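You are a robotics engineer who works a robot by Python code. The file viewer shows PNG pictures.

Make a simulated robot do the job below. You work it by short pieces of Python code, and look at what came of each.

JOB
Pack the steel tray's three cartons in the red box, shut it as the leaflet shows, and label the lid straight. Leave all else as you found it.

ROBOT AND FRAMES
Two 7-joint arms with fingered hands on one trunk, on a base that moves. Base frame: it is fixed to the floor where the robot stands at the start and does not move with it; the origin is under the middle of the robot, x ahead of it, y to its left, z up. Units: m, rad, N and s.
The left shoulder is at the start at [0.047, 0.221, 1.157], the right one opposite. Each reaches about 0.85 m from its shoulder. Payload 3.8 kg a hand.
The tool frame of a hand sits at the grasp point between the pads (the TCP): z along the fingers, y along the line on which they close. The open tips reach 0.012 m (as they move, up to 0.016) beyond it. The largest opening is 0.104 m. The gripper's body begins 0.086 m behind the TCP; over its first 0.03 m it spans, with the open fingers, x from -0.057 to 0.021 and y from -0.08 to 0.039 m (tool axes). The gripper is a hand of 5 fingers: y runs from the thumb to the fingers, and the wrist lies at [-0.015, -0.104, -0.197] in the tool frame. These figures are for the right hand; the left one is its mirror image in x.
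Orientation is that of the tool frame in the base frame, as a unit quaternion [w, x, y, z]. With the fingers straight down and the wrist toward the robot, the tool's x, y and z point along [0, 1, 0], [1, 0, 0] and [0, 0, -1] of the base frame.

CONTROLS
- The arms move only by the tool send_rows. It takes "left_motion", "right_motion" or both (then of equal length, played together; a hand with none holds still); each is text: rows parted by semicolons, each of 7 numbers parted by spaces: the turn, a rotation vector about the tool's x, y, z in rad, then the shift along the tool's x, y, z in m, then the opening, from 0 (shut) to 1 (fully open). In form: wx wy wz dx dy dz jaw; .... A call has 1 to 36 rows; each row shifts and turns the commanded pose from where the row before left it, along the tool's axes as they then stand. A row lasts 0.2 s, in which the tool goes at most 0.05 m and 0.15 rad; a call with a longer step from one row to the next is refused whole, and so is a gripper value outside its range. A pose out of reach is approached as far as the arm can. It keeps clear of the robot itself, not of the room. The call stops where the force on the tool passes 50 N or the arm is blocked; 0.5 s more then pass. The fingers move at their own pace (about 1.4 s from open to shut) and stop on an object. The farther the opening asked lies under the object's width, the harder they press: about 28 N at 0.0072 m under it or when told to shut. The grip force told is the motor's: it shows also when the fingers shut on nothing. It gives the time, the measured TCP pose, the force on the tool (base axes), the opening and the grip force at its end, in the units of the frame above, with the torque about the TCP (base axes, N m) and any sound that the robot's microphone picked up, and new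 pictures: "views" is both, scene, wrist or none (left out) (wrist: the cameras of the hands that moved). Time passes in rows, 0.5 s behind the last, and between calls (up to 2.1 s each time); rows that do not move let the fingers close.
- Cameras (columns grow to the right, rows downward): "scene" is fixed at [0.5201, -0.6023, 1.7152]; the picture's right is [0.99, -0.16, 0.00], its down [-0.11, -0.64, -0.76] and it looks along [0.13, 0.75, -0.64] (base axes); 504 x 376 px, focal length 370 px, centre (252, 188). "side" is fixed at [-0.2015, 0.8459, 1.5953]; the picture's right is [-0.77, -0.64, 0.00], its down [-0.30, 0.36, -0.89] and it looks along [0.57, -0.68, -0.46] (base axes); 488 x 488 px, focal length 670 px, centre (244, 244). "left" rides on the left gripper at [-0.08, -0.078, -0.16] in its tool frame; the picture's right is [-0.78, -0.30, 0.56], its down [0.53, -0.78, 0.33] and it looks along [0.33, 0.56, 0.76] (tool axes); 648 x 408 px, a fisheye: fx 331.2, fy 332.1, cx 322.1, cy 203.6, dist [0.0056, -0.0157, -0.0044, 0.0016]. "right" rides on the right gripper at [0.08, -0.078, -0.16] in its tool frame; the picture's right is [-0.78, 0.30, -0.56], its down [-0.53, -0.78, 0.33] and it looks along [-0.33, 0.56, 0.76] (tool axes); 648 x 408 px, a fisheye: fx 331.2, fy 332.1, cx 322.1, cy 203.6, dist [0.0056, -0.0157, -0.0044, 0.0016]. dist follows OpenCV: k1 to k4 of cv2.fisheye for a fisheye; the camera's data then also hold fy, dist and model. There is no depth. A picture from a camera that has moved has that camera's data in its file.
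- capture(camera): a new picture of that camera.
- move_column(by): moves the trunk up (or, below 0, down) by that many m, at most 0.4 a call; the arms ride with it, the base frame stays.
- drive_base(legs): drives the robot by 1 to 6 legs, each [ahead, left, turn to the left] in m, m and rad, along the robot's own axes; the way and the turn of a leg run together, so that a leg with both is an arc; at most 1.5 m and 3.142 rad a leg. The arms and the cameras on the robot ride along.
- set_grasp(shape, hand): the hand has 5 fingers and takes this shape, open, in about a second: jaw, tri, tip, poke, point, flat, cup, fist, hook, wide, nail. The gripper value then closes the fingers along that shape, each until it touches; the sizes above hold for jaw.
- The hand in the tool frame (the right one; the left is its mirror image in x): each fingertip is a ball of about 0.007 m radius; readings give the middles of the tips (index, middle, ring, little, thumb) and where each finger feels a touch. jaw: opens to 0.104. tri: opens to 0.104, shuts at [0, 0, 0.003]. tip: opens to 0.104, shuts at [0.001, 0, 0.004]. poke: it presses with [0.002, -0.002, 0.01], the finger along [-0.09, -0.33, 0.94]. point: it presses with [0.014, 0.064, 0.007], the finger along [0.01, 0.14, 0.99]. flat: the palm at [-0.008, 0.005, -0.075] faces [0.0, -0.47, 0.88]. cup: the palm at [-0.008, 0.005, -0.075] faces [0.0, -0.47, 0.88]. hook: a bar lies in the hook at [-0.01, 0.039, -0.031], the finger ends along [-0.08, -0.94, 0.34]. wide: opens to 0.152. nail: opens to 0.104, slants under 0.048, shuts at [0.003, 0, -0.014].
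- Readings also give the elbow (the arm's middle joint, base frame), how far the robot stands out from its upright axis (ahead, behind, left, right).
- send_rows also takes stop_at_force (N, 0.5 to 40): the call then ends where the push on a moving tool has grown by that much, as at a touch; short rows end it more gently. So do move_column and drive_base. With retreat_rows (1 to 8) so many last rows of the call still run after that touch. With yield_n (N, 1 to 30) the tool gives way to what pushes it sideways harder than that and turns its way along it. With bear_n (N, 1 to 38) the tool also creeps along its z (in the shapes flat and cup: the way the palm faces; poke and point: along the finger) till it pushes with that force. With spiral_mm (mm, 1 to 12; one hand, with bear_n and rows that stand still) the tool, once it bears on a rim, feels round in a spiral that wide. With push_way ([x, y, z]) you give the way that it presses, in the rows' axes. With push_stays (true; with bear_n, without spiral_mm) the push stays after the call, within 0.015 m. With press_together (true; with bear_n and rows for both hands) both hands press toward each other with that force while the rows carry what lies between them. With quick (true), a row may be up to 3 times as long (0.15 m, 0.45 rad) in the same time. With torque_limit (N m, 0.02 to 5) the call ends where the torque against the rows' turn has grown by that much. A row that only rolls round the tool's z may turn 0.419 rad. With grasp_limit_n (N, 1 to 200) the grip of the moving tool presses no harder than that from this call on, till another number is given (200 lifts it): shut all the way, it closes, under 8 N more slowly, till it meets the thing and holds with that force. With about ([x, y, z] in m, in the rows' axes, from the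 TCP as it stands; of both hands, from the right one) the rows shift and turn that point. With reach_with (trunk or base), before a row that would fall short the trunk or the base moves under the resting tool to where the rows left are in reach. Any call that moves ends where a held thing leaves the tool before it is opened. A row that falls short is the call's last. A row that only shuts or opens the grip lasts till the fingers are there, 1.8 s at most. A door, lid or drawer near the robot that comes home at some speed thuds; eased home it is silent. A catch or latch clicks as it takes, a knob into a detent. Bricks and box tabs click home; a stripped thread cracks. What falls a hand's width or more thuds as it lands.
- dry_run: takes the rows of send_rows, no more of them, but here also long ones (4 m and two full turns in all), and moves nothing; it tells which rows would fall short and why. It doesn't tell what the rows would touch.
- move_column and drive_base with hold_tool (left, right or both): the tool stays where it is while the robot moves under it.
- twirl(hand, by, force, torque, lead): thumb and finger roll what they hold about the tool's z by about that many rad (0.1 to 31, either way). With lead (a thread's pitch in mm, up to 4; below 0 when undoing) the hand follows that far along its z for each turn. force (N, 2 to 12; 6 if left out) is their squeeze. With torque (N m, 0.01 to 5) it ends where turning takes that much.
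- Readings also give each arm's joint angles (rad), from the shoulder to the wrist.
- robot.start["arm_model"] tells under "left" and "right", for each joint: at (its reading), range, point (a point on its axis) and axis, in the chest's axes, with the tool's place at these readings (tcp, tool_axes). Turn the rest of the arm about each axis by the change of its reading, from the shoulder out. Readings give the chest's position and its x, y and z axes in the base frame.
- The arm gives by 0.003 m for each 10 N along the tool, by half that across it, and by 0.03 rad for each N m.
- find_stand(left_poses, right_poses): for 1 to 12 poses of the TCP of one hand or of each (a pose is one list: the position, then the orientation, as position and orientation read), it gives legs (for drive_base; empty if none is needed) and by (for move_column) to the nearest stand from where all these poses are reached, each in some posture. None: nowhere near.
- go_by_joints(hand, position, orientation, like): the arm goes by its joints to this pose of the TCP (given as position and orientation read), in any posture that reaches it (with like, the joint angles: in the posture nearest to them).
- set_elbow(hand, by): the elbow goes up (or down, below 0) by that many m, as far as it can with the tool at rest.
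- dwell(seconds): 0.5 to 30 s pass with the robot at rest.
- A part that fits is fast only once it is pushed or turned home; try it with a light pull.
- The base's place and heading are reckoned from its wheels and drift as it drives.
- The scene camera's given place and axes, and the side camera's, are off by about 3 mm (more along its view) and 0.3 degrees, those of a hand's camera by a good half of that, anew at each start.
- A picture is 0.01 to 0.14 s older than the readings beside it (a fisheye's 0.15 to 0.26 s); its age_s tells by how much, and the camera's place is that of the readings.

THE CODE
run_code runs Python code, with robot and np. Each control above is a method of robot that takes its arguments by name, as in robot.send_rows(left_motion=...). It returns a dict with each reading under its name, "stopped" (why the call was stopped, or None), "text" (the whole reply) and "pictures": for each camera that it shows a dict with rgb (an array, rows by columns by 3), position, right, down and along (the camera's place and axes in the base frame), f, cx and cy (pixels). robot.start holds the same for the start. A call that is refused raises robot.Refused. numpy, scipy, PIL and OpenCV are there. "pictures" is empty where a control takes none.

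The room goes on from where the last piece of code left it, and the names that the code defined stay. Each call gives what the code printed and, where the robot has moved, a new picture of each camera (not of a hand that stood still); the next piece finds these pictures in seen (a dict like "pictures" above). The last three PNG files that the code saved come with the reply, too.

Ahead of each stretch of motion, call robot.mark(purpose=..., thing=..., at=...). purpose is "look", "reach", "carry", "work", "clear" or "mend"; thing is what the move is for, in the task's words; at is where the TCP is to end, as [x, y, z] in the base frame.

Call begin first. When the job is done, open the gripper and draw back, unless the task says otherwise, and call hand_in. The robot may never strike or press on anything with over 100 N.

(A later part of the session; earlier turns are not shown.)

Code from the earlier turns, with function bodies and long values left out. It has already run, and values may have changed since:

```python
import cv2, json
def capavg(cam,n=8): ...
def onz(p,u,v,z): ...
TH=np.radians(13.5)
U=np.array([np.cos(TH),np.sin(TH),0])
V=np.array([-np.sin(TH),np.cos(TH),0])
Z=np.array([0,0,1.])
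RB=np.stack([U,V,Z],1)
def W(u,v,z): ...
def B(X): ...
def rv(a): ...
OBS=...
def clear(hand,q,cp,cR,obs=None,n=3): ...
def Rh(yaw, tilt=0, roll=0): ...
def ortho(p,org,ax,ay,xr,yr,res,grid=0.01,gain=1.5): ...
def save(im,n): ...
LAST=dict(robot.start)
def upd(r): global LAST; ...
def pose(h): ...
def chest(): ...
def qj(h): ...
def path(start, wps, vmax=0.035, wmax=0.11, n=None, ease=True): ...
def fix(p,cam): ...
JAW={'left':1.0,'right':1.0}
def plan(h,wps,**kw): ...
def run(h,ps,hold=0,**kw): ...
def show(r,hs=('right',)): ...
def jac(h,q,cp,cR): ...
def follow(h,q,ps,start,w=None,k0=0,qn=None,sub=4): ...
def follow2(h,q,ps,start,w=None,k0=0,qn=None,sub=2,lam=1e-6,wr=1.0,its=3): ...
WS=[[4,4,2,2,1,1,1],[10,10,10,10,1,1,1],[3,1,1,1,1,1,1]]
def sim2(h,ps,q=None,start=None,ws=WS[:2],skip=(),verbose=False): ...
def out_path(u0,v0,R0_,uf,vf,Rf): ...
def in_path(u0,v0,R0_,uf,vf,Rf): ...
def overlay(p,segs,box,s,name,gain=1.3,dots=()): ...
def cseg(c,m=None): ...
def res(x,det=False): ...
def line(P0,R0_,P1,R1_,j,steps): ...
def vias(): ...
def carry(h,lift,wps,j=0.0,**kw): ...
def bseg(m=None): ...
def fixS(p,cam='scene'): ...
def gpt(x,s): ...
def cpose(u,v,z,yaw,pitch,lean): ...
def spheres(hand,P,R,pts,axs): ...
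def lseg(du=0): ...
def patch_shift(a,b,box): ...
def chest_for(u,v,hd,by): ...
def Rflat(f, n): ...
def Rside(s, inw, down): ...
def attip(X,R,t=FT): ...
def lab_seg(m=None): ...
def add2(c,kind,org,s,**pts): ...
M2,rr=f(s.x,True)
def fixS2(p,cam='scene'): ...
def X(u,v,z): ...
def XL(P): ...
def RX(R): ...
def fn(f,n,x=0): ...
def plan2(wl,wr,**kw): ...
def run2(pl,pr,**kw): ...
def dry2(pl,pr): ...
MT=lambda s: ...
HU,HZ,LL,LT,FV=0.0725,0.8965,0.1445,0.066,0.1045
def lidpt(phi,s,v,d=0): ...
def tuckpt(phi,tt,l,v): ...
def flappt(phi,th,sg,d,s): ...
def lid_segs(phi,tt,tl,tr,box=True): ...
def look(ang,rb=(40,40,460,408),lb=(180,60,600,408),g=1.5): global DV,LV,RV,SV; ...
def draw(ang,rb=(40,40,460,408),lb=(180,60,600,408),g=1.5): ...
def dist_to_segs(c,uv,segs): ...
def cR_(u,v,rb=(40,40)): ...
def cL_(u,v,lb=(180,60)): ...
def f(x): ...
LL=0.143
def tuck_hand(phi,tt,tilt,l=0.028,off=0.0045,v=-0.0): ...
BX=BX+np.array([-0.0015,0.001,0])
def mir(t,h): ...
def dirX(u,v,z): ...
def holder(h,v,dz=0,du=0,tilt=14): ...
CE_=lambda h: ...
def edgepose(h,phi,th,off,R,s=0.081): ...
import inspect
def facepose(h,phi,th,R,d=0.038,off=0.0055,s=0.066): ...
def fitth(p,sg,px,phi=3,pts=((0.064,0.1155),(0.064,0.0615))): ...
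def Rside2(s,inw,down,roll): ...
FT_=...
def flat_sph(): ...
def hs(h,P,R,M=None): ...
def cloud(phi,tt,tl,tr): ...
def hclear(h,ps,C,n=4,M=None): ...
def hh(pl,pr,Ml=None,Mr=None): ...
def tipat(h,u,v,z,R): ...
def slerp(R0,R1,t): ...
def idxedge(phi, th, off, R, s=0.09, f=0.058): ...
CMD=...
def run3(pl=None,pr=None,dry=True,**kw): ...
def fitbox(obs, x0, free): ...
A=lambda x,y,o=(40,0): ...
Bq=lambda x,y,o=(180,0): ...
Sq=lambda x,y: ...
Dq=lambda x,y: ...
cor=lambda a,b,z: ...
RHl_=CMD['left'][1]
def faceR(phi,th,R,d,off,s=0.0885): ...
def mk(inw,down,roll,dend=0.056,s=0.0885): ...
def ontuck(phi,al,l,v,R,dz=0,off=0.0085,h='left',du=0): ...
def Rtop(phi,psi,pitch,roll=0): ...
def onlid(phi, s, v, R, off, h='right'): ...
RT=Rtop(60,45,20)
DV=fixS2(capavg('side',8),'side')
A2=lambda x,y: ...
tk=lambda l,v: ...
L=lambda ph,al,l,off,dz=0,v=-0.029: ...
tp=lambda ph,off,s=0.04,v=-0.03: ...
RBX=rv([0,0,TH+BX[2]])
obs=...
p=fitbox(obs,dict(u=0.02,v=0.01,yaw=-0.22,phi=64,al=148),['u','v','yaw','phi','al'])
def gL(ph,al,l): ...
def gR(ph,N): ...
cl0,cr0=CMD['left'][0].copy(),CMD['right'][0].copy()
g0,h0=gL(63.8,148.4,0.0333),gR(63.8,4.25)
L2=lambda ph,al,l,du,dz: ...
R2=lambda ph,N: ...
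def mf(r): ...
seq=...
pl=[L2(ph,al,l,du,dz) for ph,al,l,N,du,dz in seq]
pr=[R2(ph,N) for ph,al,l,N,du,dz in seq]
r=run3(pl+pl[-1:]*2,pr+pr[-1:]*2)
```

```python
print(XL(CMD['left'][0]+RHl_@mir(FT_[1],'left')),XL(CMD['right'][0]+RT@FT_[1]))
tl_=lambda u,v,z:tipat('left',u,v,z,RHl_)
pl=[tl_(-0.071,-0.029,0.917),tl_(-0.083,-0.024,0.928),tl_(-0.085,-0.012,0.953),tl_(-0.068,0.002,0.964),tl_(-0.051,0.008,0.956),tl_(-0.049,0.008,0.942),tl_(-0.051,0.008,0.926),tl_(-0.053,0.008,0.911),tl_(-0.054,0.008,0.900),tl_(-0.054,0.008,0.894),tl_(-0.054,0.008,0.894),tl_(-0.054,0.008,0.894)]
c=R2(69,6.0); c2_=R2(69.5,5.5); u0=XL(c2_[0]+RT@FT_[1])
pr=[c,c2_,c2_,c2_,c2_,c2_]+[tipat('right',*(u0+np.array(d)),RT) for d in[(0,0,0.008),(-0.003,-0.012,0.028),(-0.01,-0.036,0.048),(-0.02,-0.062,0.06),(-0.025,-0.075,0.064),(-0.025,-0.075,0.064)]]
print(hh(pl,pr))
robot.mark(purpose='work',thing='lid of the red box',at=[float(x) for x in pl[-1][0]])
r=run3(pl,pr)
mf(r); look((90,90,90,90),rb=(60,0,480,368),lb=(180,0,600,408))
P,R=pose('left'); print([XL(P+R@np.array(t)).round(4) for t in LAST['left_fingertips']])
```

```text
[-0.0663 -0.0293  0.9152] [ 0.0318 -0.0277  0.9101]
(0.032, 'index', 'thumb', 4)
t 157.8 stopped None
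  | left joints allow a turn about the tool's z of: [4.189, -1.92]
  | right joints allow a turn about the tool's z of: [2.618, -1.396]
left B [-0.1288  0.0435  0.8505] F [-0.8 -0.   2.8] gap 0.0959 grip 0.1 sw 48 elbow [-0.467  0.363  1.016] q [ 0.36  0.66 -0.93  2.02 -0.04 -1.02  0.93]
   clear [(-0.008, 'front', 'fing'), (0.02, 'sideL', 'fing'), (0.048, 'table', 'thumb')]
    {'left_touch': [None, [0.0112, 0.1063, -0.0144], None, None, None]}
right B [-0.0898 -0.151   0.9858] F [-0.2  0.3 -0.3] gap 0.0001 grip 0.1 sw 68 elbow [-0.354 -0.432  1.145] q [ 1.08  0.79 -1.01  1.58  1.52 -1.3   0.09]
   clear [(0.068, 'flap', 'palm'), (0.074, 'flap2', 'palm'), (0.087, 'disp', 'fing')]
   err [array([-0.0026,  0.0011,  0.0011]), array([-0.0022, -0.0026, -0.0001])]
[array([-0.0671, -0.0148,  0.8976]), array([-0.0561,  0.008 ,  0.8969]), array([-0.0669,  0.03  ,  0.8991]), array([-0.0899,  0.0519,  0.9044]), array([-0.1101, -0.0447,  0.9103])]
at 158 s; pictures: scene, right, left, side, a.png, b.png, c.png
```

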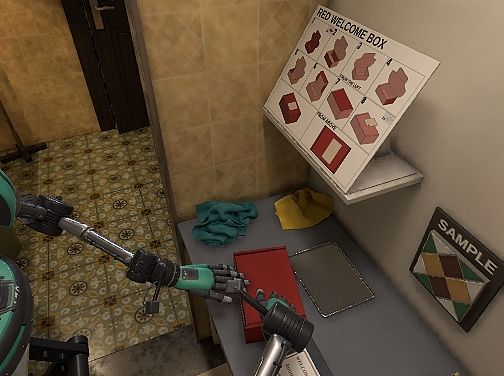

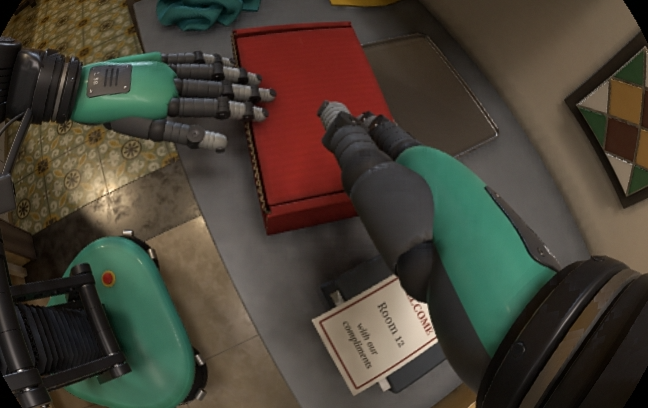

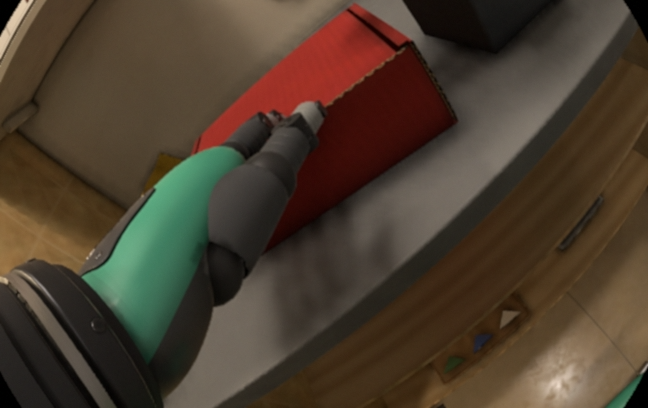

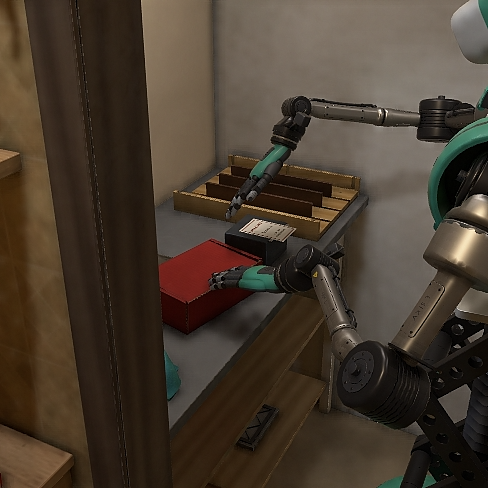

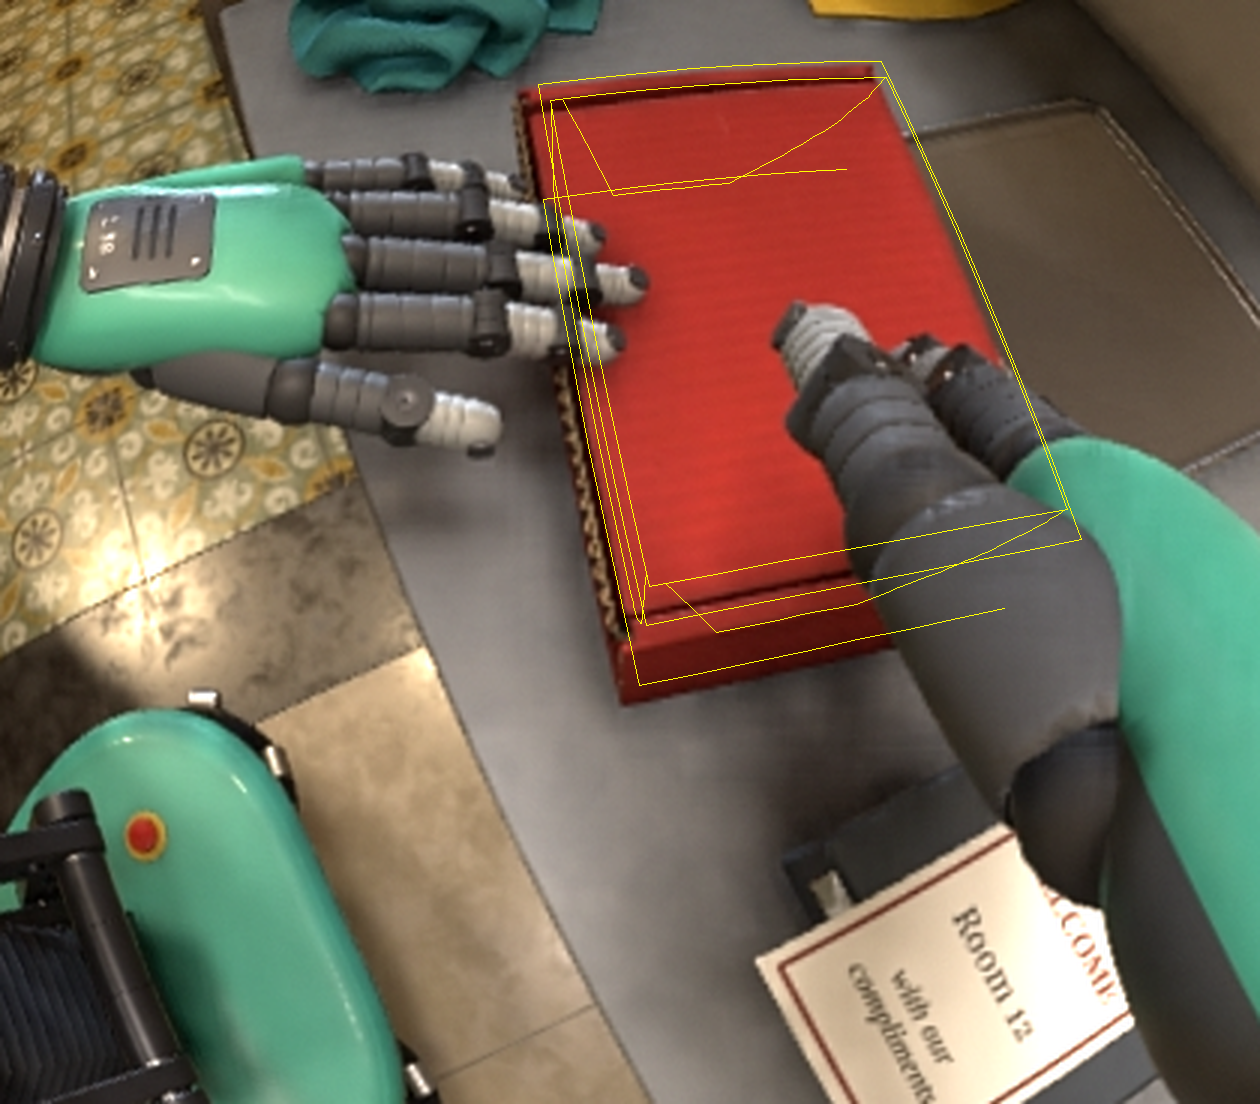

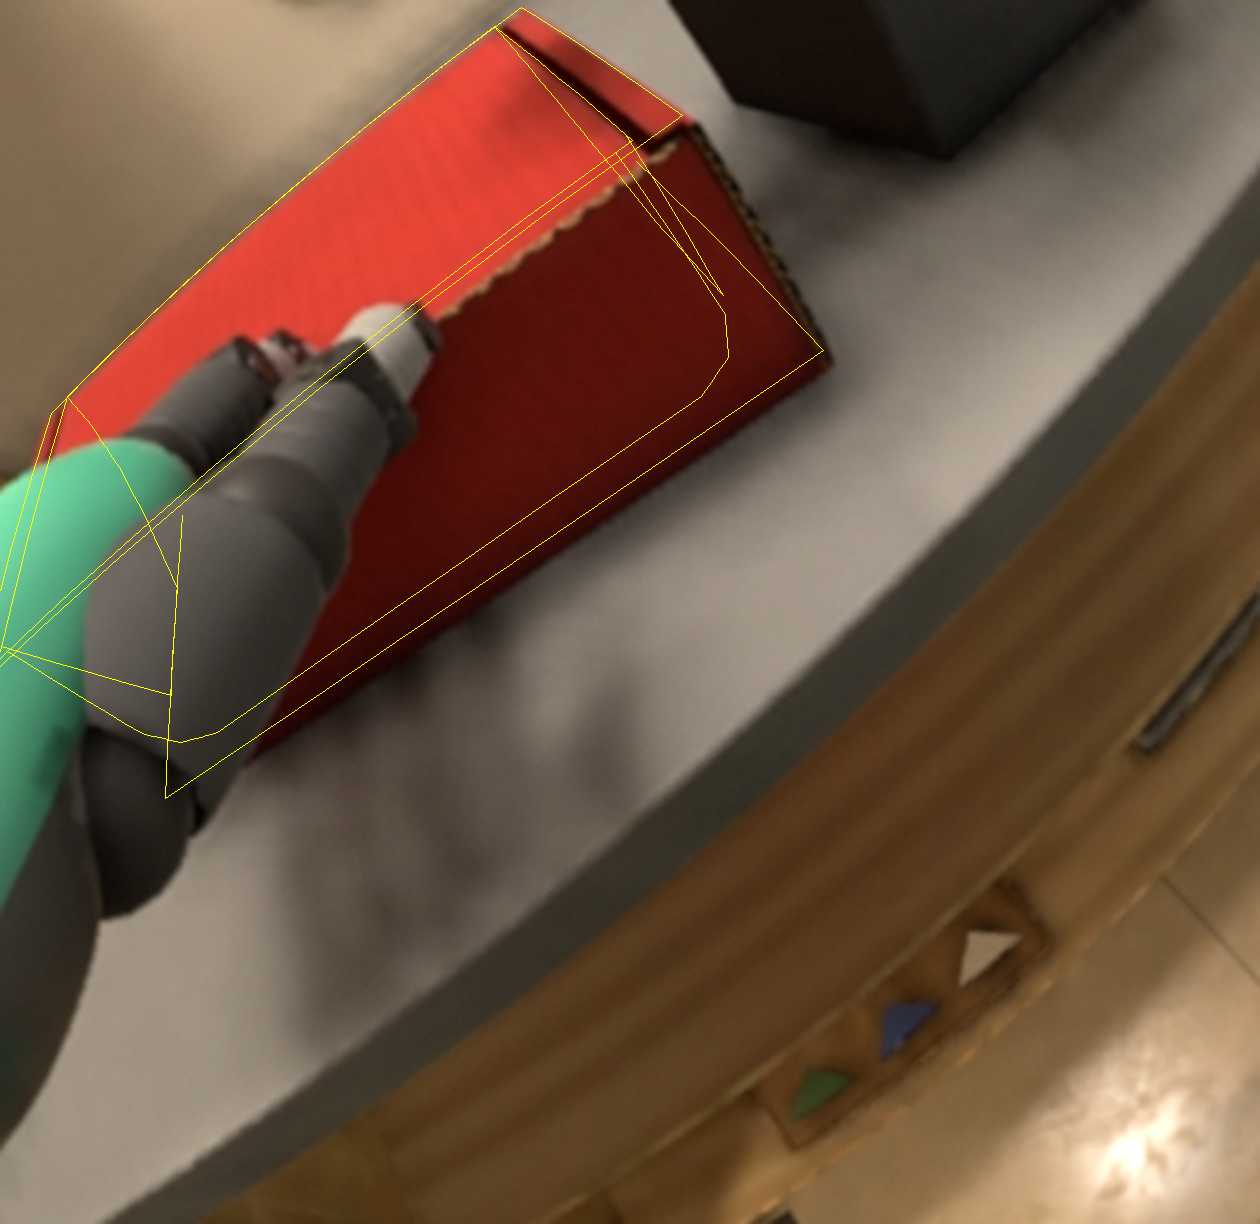

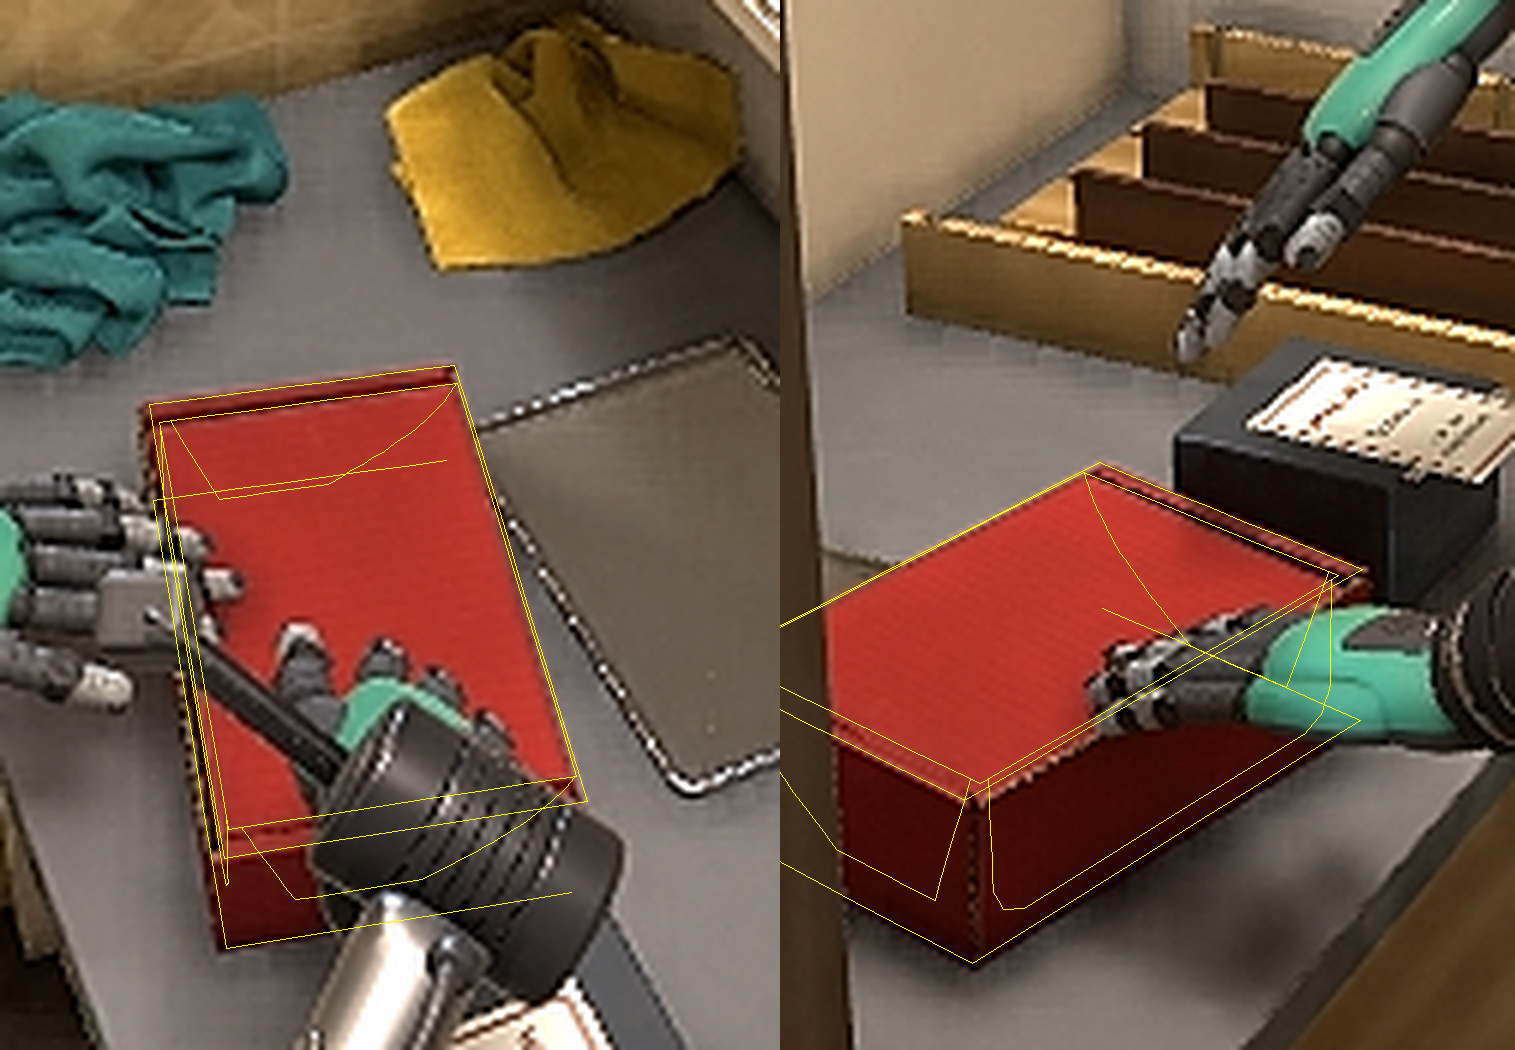

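```python
SV=fixS2(capavg('scene',12))
overlay(SV,[],(258,0,444,200),6,'a.png',gain=1.2)
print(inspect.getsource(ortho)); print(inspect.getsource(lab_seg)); print(M2)
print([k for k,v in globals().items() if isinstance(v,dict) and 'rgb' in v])
```

```text
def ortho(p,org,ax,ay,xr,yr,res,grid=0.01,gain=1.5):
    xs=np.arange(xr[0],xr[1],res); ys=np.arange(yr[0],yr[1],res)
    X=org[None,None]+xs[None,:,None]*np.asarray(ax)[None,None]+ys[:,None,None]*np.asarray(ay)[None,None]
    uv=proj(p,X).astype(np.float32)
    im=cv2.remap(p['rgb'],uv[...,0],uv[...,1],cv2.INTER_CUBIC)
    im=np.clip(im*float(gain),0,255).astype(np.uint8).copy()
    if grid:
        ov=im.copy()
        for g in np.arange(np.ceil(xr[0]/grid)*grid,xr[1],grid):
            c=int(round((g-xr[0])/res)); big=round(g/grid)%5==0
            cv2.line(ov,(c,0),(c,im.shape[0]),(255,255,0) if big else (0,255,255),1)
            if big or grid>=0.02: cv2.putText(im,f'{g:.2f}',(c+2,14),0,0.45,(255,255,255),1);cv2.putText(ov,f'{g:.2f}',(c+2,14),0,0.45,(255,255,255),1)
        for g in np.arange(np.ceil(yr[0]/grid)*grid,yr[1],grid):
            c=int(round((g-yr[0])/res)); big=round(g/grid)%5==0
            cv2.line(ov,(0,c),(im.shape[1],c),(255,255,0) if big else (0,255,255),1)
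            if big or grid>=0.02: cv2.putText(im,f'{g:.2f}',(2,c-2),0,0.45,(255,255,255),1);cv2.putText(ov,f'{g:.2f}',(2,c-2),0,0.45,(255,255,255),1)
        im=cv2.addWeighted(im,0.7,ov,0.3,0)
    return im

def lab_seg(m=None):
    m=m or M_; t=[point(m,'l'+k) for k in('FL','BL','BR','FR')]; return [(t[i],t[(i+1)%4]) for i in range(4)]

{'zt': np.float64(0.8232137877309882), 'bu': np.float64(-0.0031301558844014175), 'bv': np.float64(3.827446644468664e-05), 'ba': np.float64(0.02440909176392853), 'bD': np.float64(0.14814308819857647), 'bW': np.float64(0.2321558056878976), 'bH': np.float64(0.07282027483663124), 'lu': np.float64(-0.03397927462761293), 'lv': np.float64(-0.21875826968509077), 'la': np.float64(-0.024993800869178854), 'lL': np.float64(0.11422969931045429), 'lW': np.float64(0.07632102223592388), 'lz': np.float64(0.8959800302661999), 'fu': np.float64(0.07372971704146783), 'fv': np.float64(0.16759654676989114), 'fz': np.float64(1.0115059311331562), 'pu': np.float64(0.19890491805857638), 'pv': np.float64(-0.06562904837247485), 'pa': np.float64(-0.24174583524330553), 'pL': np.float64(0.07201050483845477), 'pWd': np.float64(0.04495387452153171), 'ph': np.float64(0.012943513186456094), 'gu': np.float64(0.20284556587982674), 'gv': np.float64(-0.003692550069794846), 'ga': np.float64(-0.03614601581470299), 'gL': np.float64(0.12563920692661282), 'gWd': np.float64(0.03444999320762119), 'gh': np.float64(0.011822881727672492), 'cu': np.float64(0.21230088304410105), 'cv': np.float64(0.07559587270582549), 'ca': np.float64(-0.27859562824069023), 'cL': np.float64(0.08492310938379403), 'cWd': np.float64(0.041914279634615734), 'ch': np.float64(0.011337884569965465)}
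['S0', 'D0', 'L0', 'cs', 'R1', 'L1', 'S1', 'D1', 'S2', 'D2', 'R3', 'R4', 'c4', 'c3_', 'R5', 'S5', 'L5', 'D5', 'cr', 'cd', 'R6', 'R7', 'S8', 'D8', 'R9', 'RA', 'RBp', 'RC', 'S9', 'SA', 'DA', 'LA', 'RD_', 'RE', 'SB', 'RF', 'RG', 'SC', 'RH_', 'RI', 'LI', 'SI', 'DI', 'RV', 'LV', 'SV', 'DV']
at 158 s; pictures: a.png
```

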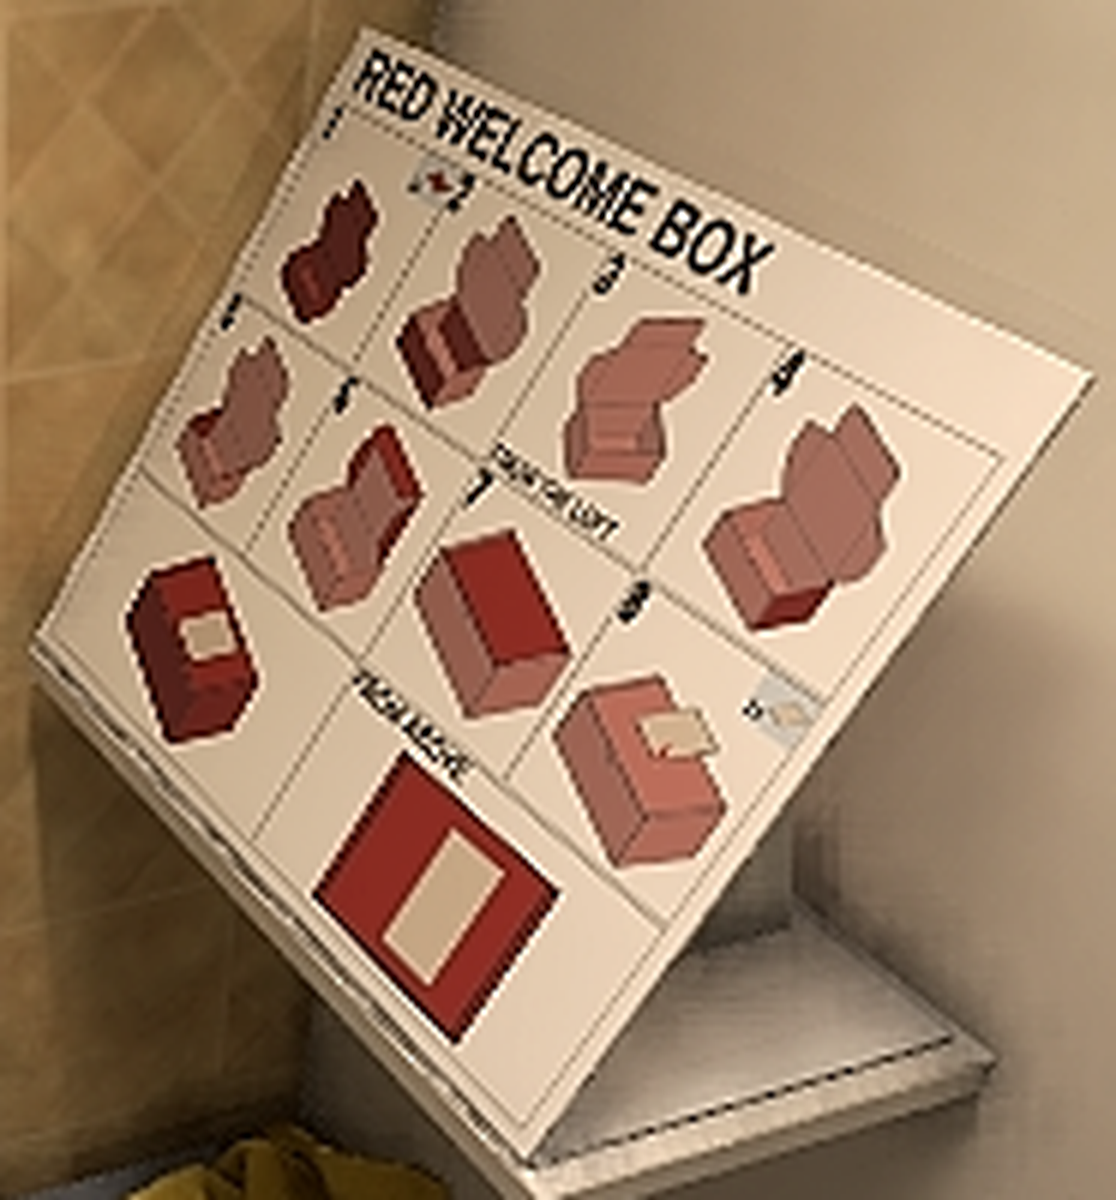

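```python
Hh=cv2.getPerspectiveTransform(np.float32([[405,750],[560,892],[457,1043],[313,893]]),np.float32([[0.074,0.116],[0.074,-0.116],[-0.074,-0.116],[-0.074,0.116]]))
lp=cv2.perspectiveTransform(np.float32([[[453,827],[503,876],[430,987],[382,938]]]),Hh)[0]; print(lp.round(4),lp.mean(0).round(4))
RV=fix(capavg('right',6),'right'); LV=fix(capavg('left',6),'left'); DV=fixS2(capavg('side',8),'side')
ims=[ortho(p,W(0,0,0.8955),-V,-U,(-0.16,0.30),(-0.14,0.12),0.0004,grid=0.02,gain=g) for p,g in((RV,1.6),(SV,1.4))]
save(np.vstack(ims),'a.png')
overlay(RV,lab_seg(M2),(280,240,480,408),6,'b.png',gain=1.3)
```

```text
[[ 0.0536  0.0195]
 [ 0.0522 -0.0567]
 [-0.0574 -0.0581]
 [-0.0575  0.0174]] [-0.0023 -0.0195]
at 158 s; pictures: a.png, b.png
```

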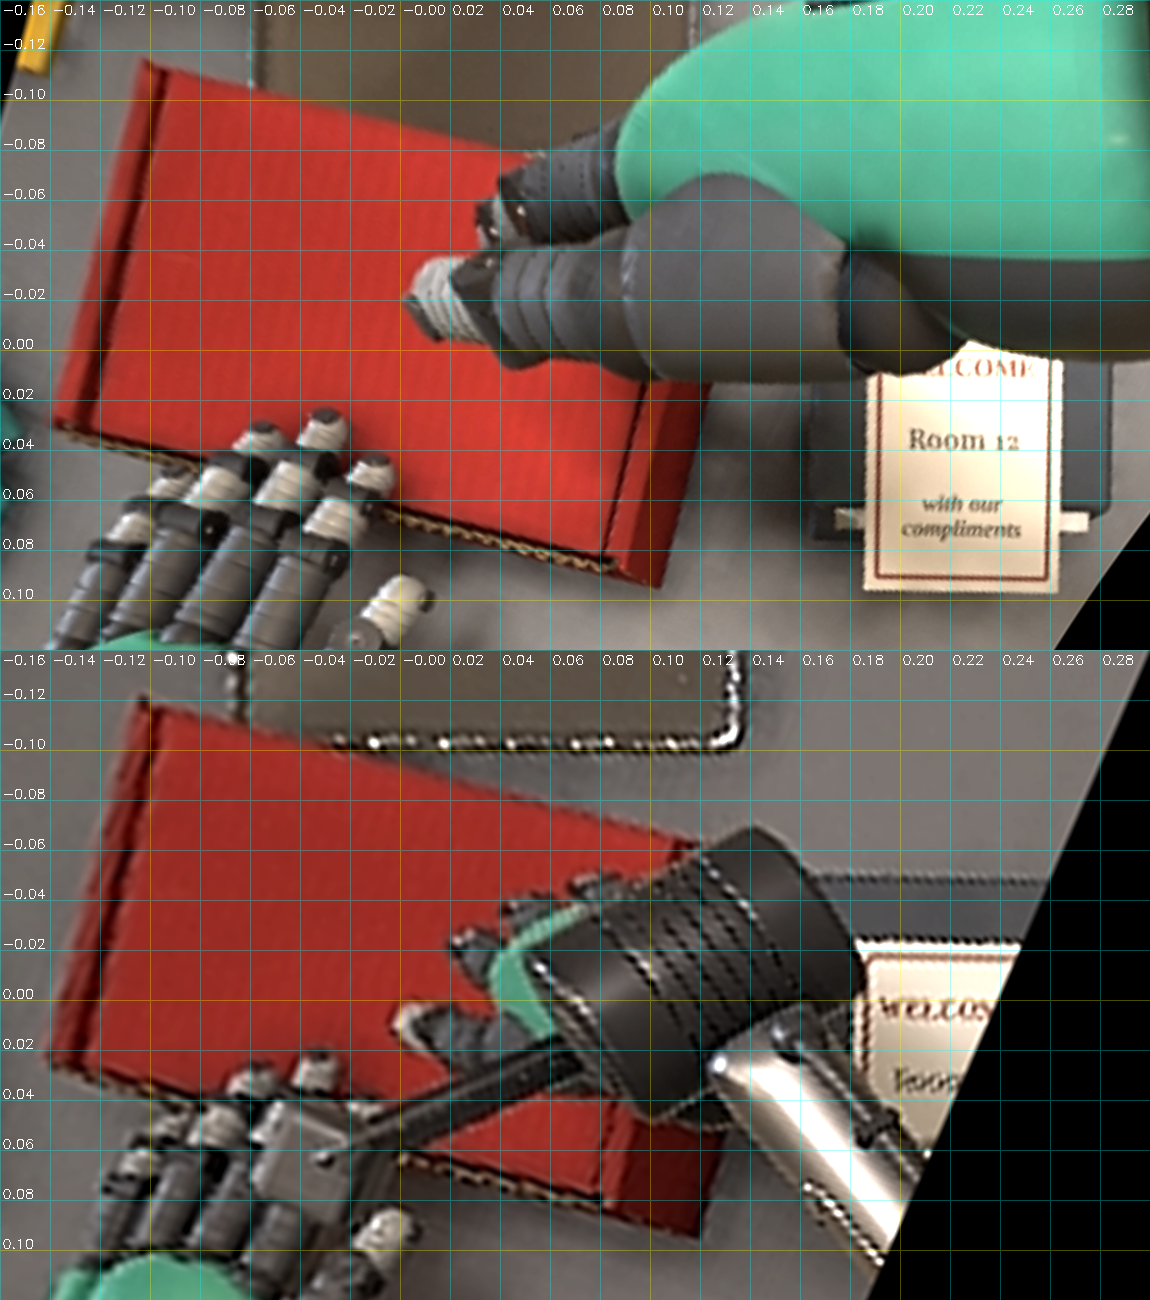

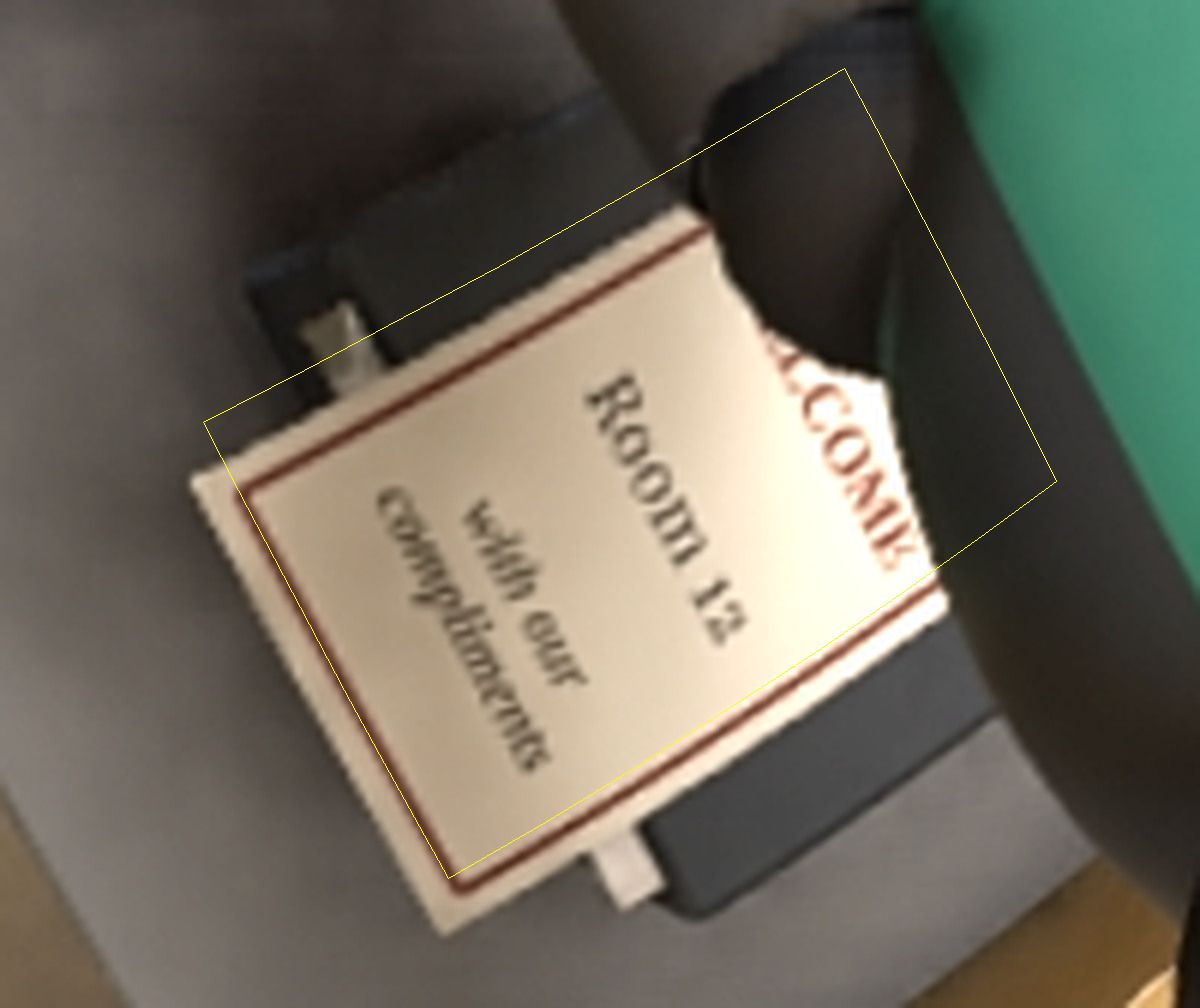

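```python
BX[:]=[0.018,0.008,-0.2463]
for k in('lid','flap','flap2','front','sideR','sideL'): OBS.pop(k,None)
OBS['box']=([-0.06,-0.12,0.8],[0.11,0.12,0.897]); OBS['disp']=([-0.066,-0.275,0.8],[0.052,-0.16,0.897])
LA_=M2['la']
def Rg(yaw,tau,head=LA_): return rv([0,0,head])@rv(V*np.radians(90-tau))@Rh(yaw,90)
print((RB.T@Rg(0,70,0)).round(2),(RB.T@Rh(0,70)).round(2))
CMD['right']=pose('right')+(1,)
for yaw in[0,12,25]:
  for tau in[60,75]:
    R=Rg(yaw,tau); G=W(-0.080,-0.218,0.896); P0,R0=pose('right')
    ps=plan('right',[(W(-0.135,-0.20,0.95),slerp(R0,R,0.6),0.6),(G-U*0.045,R,0.3),(G,R,0.3)])
    Rp=Rg(yaw,tau+3,BX[2]); Pp=X(-0.048,-0.019,0.92)
    ps2=path(ps[-1],[(G-U*0.03+Z*0.05,R,0),(Pp+Z*0.06,Rp,0),(Pp,Rp,0)])
    print(yaw,tau,len(ps))
    for w in WS[:2]:
        o=np.array(follow2('right',qj('right'),ps+ps2,pose('right'),w=w)); n=len(ps)
        print('   grasp',o[n-1].round(2),'place',o[-1].round(2),'maxstep',np.abs(np.diff(o,axis=0)).max().round(2),'|q6|min',np.abs(o[:,5]).min().round(2),clear('right',o[n-1],*chest(),n=2))
```

```text
[[-0.    0.34  0.94]
 [ 1.   -0.    0.  ]
 [ 0.    0.94 -0.34]] [[-0.    0.34  0.94]
 [ 1.    0.    0.  ]
 [ 0.    0.94 -0.34]]
0 60 17
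   grasp [ 0.51  0.94 -1.36  1.84 -1.21 -1.2   2.14] place [ 0.65  0.11 -1.38  1.3  -1.14 -1.49  1.79] maxstep 0.34 |q6|min 0.62 [(0.036, 'disp', 'fing'), (0.052, 'table', 'thumb')]
   grasp [ 0.49  0.94 -1.35  1.84 -1.22 -1.19  2.14] place [ 0.64  0.11 -1.37  1.3  -1.16 -1.48  1.79] maxstep 0.34 |q6|min 0.62 [(0.036, 'disp', 'fing'), (0.052, 'table', 'thumb')]
0 75 19
   grasp [ 0.47  0.81 -1.37  1.6  -1.52 -1.37  2.33] place [ 0.61  0.01 -1.37  1.02 -1.47 -1.54  2.  ] maxstep 0.38 |q6|min 0.54 [(0.039, 'disp', 'fing'), (0.039, 'table', 'thumb')]
   grasp [ 0.46  0.81 -1.37  1.6  -1.52 -1.36  2.33] place [ 0.61  0.01 -1.37  1.02 -1.47 -1.54  2.  ] maxstep 0.39 |q6|min 0.54 [(0.039, 'disp', 'fing'), (0.039, 'table', 'thumb')]
12 60 16
   grasp [ 0.45  1.01 -1.28  1.81 -1.39 -1.01  2.43] place [ 0.59  0.24 -1.33  1.43 -1.23 -1.29  1.93] maxstep 0.48 |q6|min 0.43 [(0.03, 'disp', 'fing'), (0.051, 'table', 'thumb')]
   grasp [ 0.48  1.01 -1.31  1.81 -1.38 -1.02  2.43] place [ 0.6   0.24 -1.34  1.43 -1.22 -1.3   1.93] maxstep 0.48 |q6|min 0.43 [(0.03, 'disp', 'fing'), (0.051, 'table', 'thumb')]
12 75 18
   grasp [ 0.4   0.87 -1.27  1.58 -1.71 -1.21  2.6 ] place [ 0.55  0.14 -1.31  1.17 -1.6  -1.35  2.13] maxstep 0.55 |q6|min 0.36 [(0.033, 'disp', 'fing'), (0.039, 'table', 'thumb')]
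   grasp [ 0.45  0.88 -1.33  1.58 -1.68 -1.24  2.59] place [ 0.57  0.15 -1.35  1.17 -1.56 -1.37  2.13] maxstep 0.56 |q6|min 0.36 [(0.033, 'disp', 'fing'), (0.039, 'table', 'thumb')]
25 60 16
   grasp [ 0.27  1.01 -1.03  1.72 -1.76 -0.8   2.85] place [ 0.46  0.32 -1.16  1.49 -1.44 -0.99  2.13] maxstep 0.77 |q6|min 0.21 [(0.023, 'disp', 'fing'), (0.048, 'rack', 'palm')]
   grasp [ 0.43  1.05 -1.24  1.72 -1.67 -0.88  2.83] place [ 0.55  0.35 -1.28  1.49 -1.35 -1.08  2.15] maxstep 0.82 |q6|min 0.21 [(0.023, 'disp', 'fing'), (0.048, 'rack', 'palm')]
25 75 18
   grasp [ 0.17  0.82 -0.88  1.49 -2.17 -0.99  3.  ] place [ 0.37  0.19 -1.02  1.24 -1.97 -1.03  2.39] maxstep 0.82 |q6|min 0.16 [(0.027, 'disp', 'fing'), (0.038, 'table', 'thumb')]
   grasp [ 0.4   0.9  -1.22  1.49 -1.94 -1.13  2.94] place [ 0.52  0.26 -1.26  1.24 -1.74 -1.17  2.35] maxstep 0.94 |q6|min 0.16 [(0.026, 'disp', 'fing'), (0.038, 'table', 'thumb')]
at 158 s; pictures: none, as the robot has not moved
```

```python
RG_=Rg(0,68); G=W(-0.080,-0.219,0.896)
robot.mark(purpose='reach',thing='label',at=[float(x) for x in G])
r=robot.set_grasp(shape='tri',hand='right'); show(r); JAW['right']=1
CMD['right']=pose('right')+(1,); P0,R0=pose('right')
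pr=plan('right',[(W(-0.135,-0.198,0.955),slerp(R0,RG_,0.6),0.55),(G-U*0.036,RG_,0.28)])
print(len(pr)); sim2('right',pr)
r=run3(None,pr)
RV=fix(capavg('right',4),'right'); SV=fixS2(capavg('scene',4)); DV=fixS2(capavg('side',4),'side'); LV=fix(capavg('left',3),'left')
overlay(RV,lab_seg(M2),(160,0,520,300),3.5,'a.png',gain=1.4); overlay(DV,lab_seg(M2),(215,195,335,285),9,'b.png',gain=1.3)
print(LAST['right_fingertips'])
```

```text
t 158.7 stopped None
right B [-0.0896 -0.1506  0.9857] F [ 0.3 -0.9  0.6] gap 0.0997 grip 0.1 sw 68 elbow [-0.35  -0.433  1.143] q [ 1.09  0.78 -1.01  1.57  1.52 -1.3   0.08]
   clear [(0.088, 'disp', 'fing'), (0.093, 'box', 'fing'), (0.161, 'table', 'fing')]
17
  sim right sw 70 70 90 81 q2max 1.36 q4 1.67 2.33 q6 -1.35 miss 0.0 [(0.05, 'table', 'thumb', 16), (0.066, 'disp', 'fing', 16), (0.085, 'rack', 'fing', 16)]
  sim right sw 70 70 90 80 q2max 1.36 q4 1.67 2.33 q6 -1.34 miss 0.0 [(0.05, 'table', 'thumb', 16), (0.066, 'disp', 'fing', 16), (0.085, 'rack', 'fing', 16)]
t 162.6 stopped None
  | right joints allow a turn about the tool's z of: [2.618, -1.396]
left B [-0.1273  0.0437  0.8514] F [-0.2  0.4  2.8] gap 0.0 grip 0.1 sw 48 elbow [-0.467  0.363  1.016] q [ 0.36  0.66 -0.93  2.02 -0.04 -1.02  0.93]
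   clear [(0.016, 'box', 'fing'), (0.049, 'table', 'thumb'), (0.098, 'cloth', 'fing')]
    {'left_touch': [None, [0.0104, 0.1046, -0.014], None, None, None]}
right B [-0.1155 -0.2184  0.8955] F [ 0.8  0.1 -0.5] gap 0.0297 grip 0.0 sw 59 elbow [-0.546 -0.435  1.023] q [ 0.02  0.79 -0.86  1.81 -1.66 -1.07  2.21]
   clear [(0.049, 'table', 'thumb'), (0.065, 'disp', 'fing'), (0.086, 'rack', 'fing')]
   err [array([-0.0011,  0.0014,  0.002 ]), array([ 0.0005,  0.0006, -0.0005])]
[[0.0083, 0.0209, 0.0039], [-0.0089, 0.0209, 0.0037], [-0.025, -0.0073, -0.0565], [-0.0361, -0.008, -0.0616], [0.0004, -0.0195, 0.0023]]
at 163 s; pictures: scene, right, left, side, a.png, b.png
```

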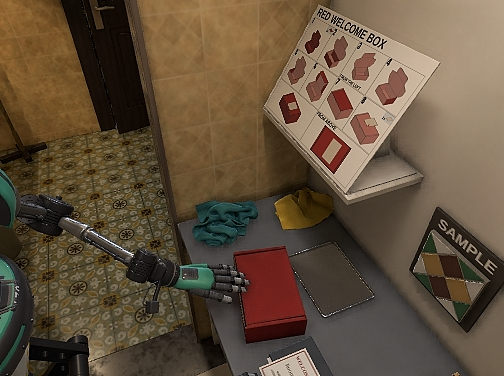

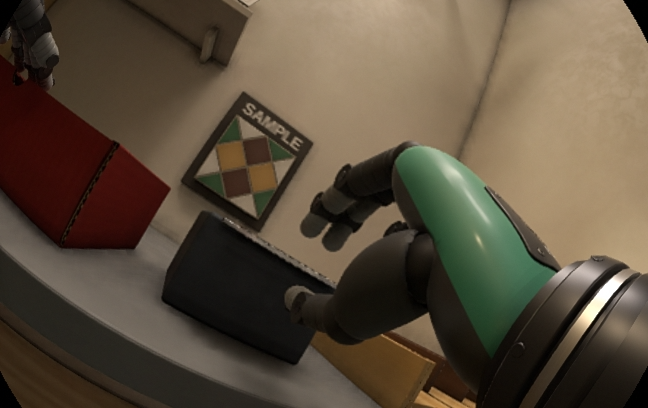

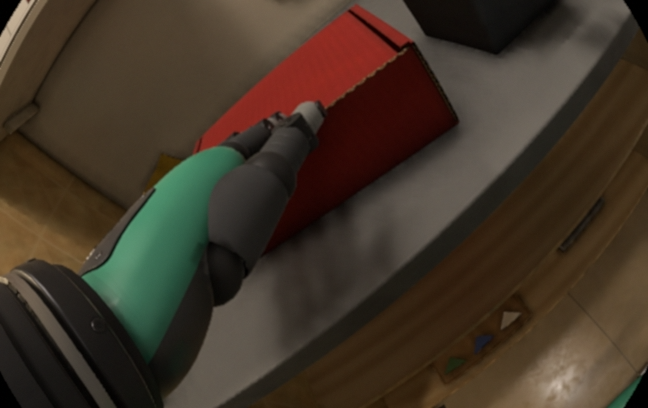

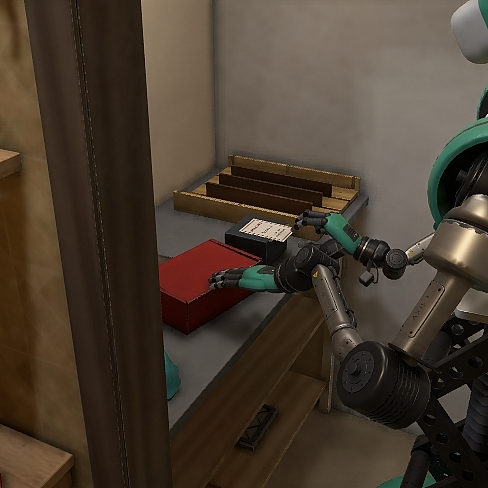

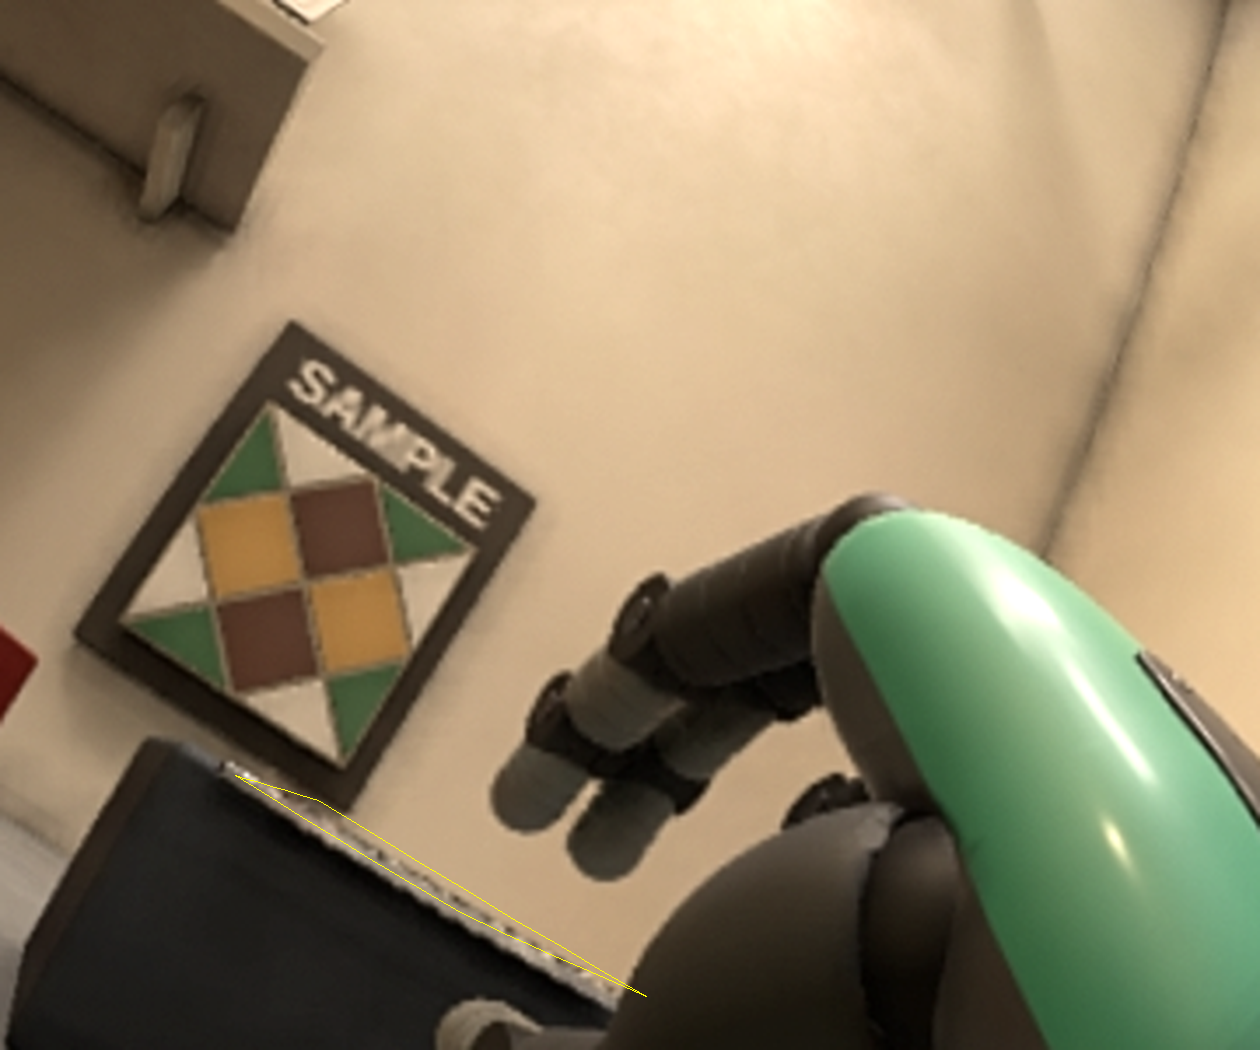

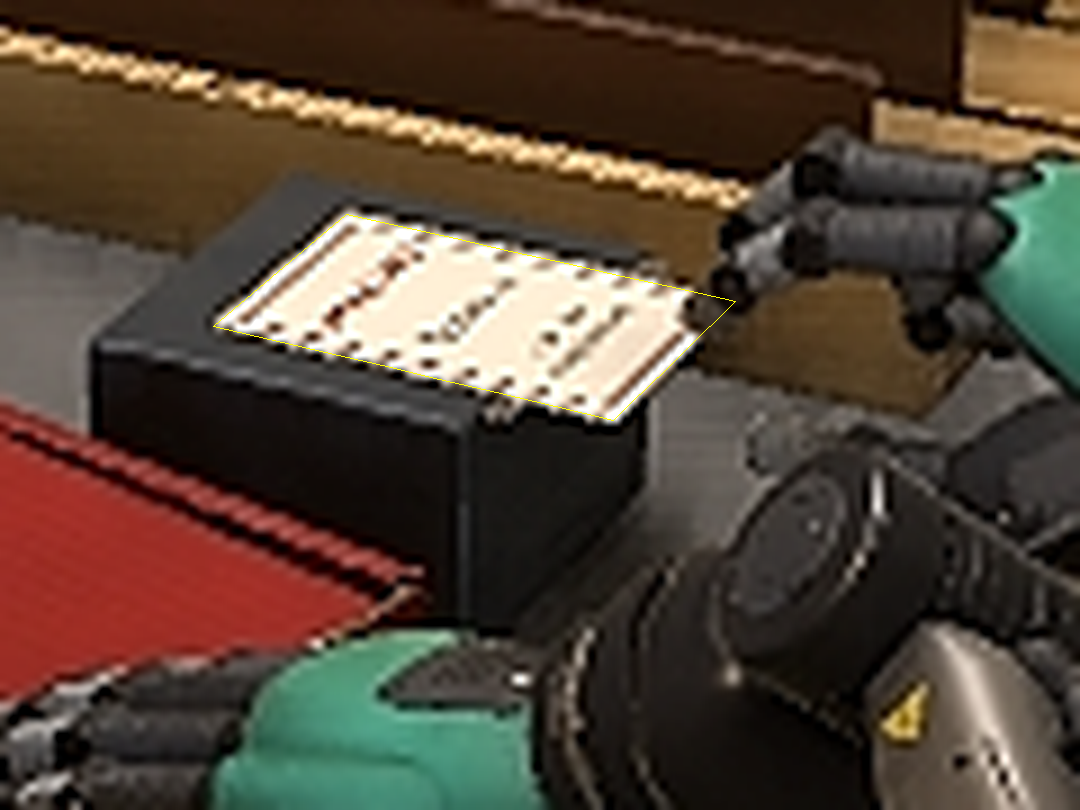

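```python
G=W(-0.0825,-0.2192,0.8995)
c=CMD['right']
pr=line(c[0],c[1],G,RG_,0.28,[1,1.5,1]); pr[-1]=(G,RG_,0.22); pr+=[(G,RG_,0.0)]
robot.mark(purpose='reach',thing='label',at=[float(x) for x in G])
r=run3(None,pr,grasp_limit_n=9)
RV=fix(capavg('right',4),'right'); SV=fixS2(capavg('scene',4)); DV=fixS2(capavg('side',4),'side')
overlay(RV,lab_seg(M2),(160,130,420,350),5,'a.png',gain=2); overlay(DV,lab_seg(M2),(215,195,335,285),9,'b.png',gain=1.3)
print(LAST['right_fingertips'])
```

```text
t 165.5 stopped None
  | right joints allow a turn about the tool's z of: [2.618, -1.396]
left B [-0.1273  0.0437  0.8512] F [ 0.7 -0.3  2.4] gap 0.0 grip 0.0 sw 48 elbow [-0.463  0.363  1.019] q [ 0.36  0.66 -0.93  2.02 -0.04 -1.02  0.93]
   clear [(0.017, 'box', 'fing'), (0.048, 'table', 'thumb'), (0.097, 'cloth', 'fing')]
    {'left_touch': [None, [0.0111, 0.1048, -0.0135], None, None, None]}
right B [-0.0805 -0.2183  0.9   ] F [-0.3 -0.8  1.4] gap 0.0 grip 9.4 sw 58 elbow [-0.523 -0.428  1.019] q [ 0.09  0.75 -0.85  1.74 -1.64 -1.01  2.21]
   clear [(0.042, 'disp', 'fing'), (0.049, 'table', 'thumb'), (0.081, 'rack', 'fing')]
    {'right_touch': [[0.0096, 0.0005, 0.006], [-0.0083, 0.0003, 0.0051], None, None, [0.0005, -0.0015, 0.0008]]}
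   err [array([-0.0011,  0.0014,  0.0018]), array([0.002 , 0.0009, 0.0005])]
[[0.0089, 0.0038, 0.0044], [-0.0083, 0.0047, 0.0029], [-0.025, -0.0069, -0.0603], [-0.0352, -0.0072, -0.0657], [-0.0007, -0.0062, 0.0021]]
at 165 s; pictures: scene, right, side, a.png, b.png
```

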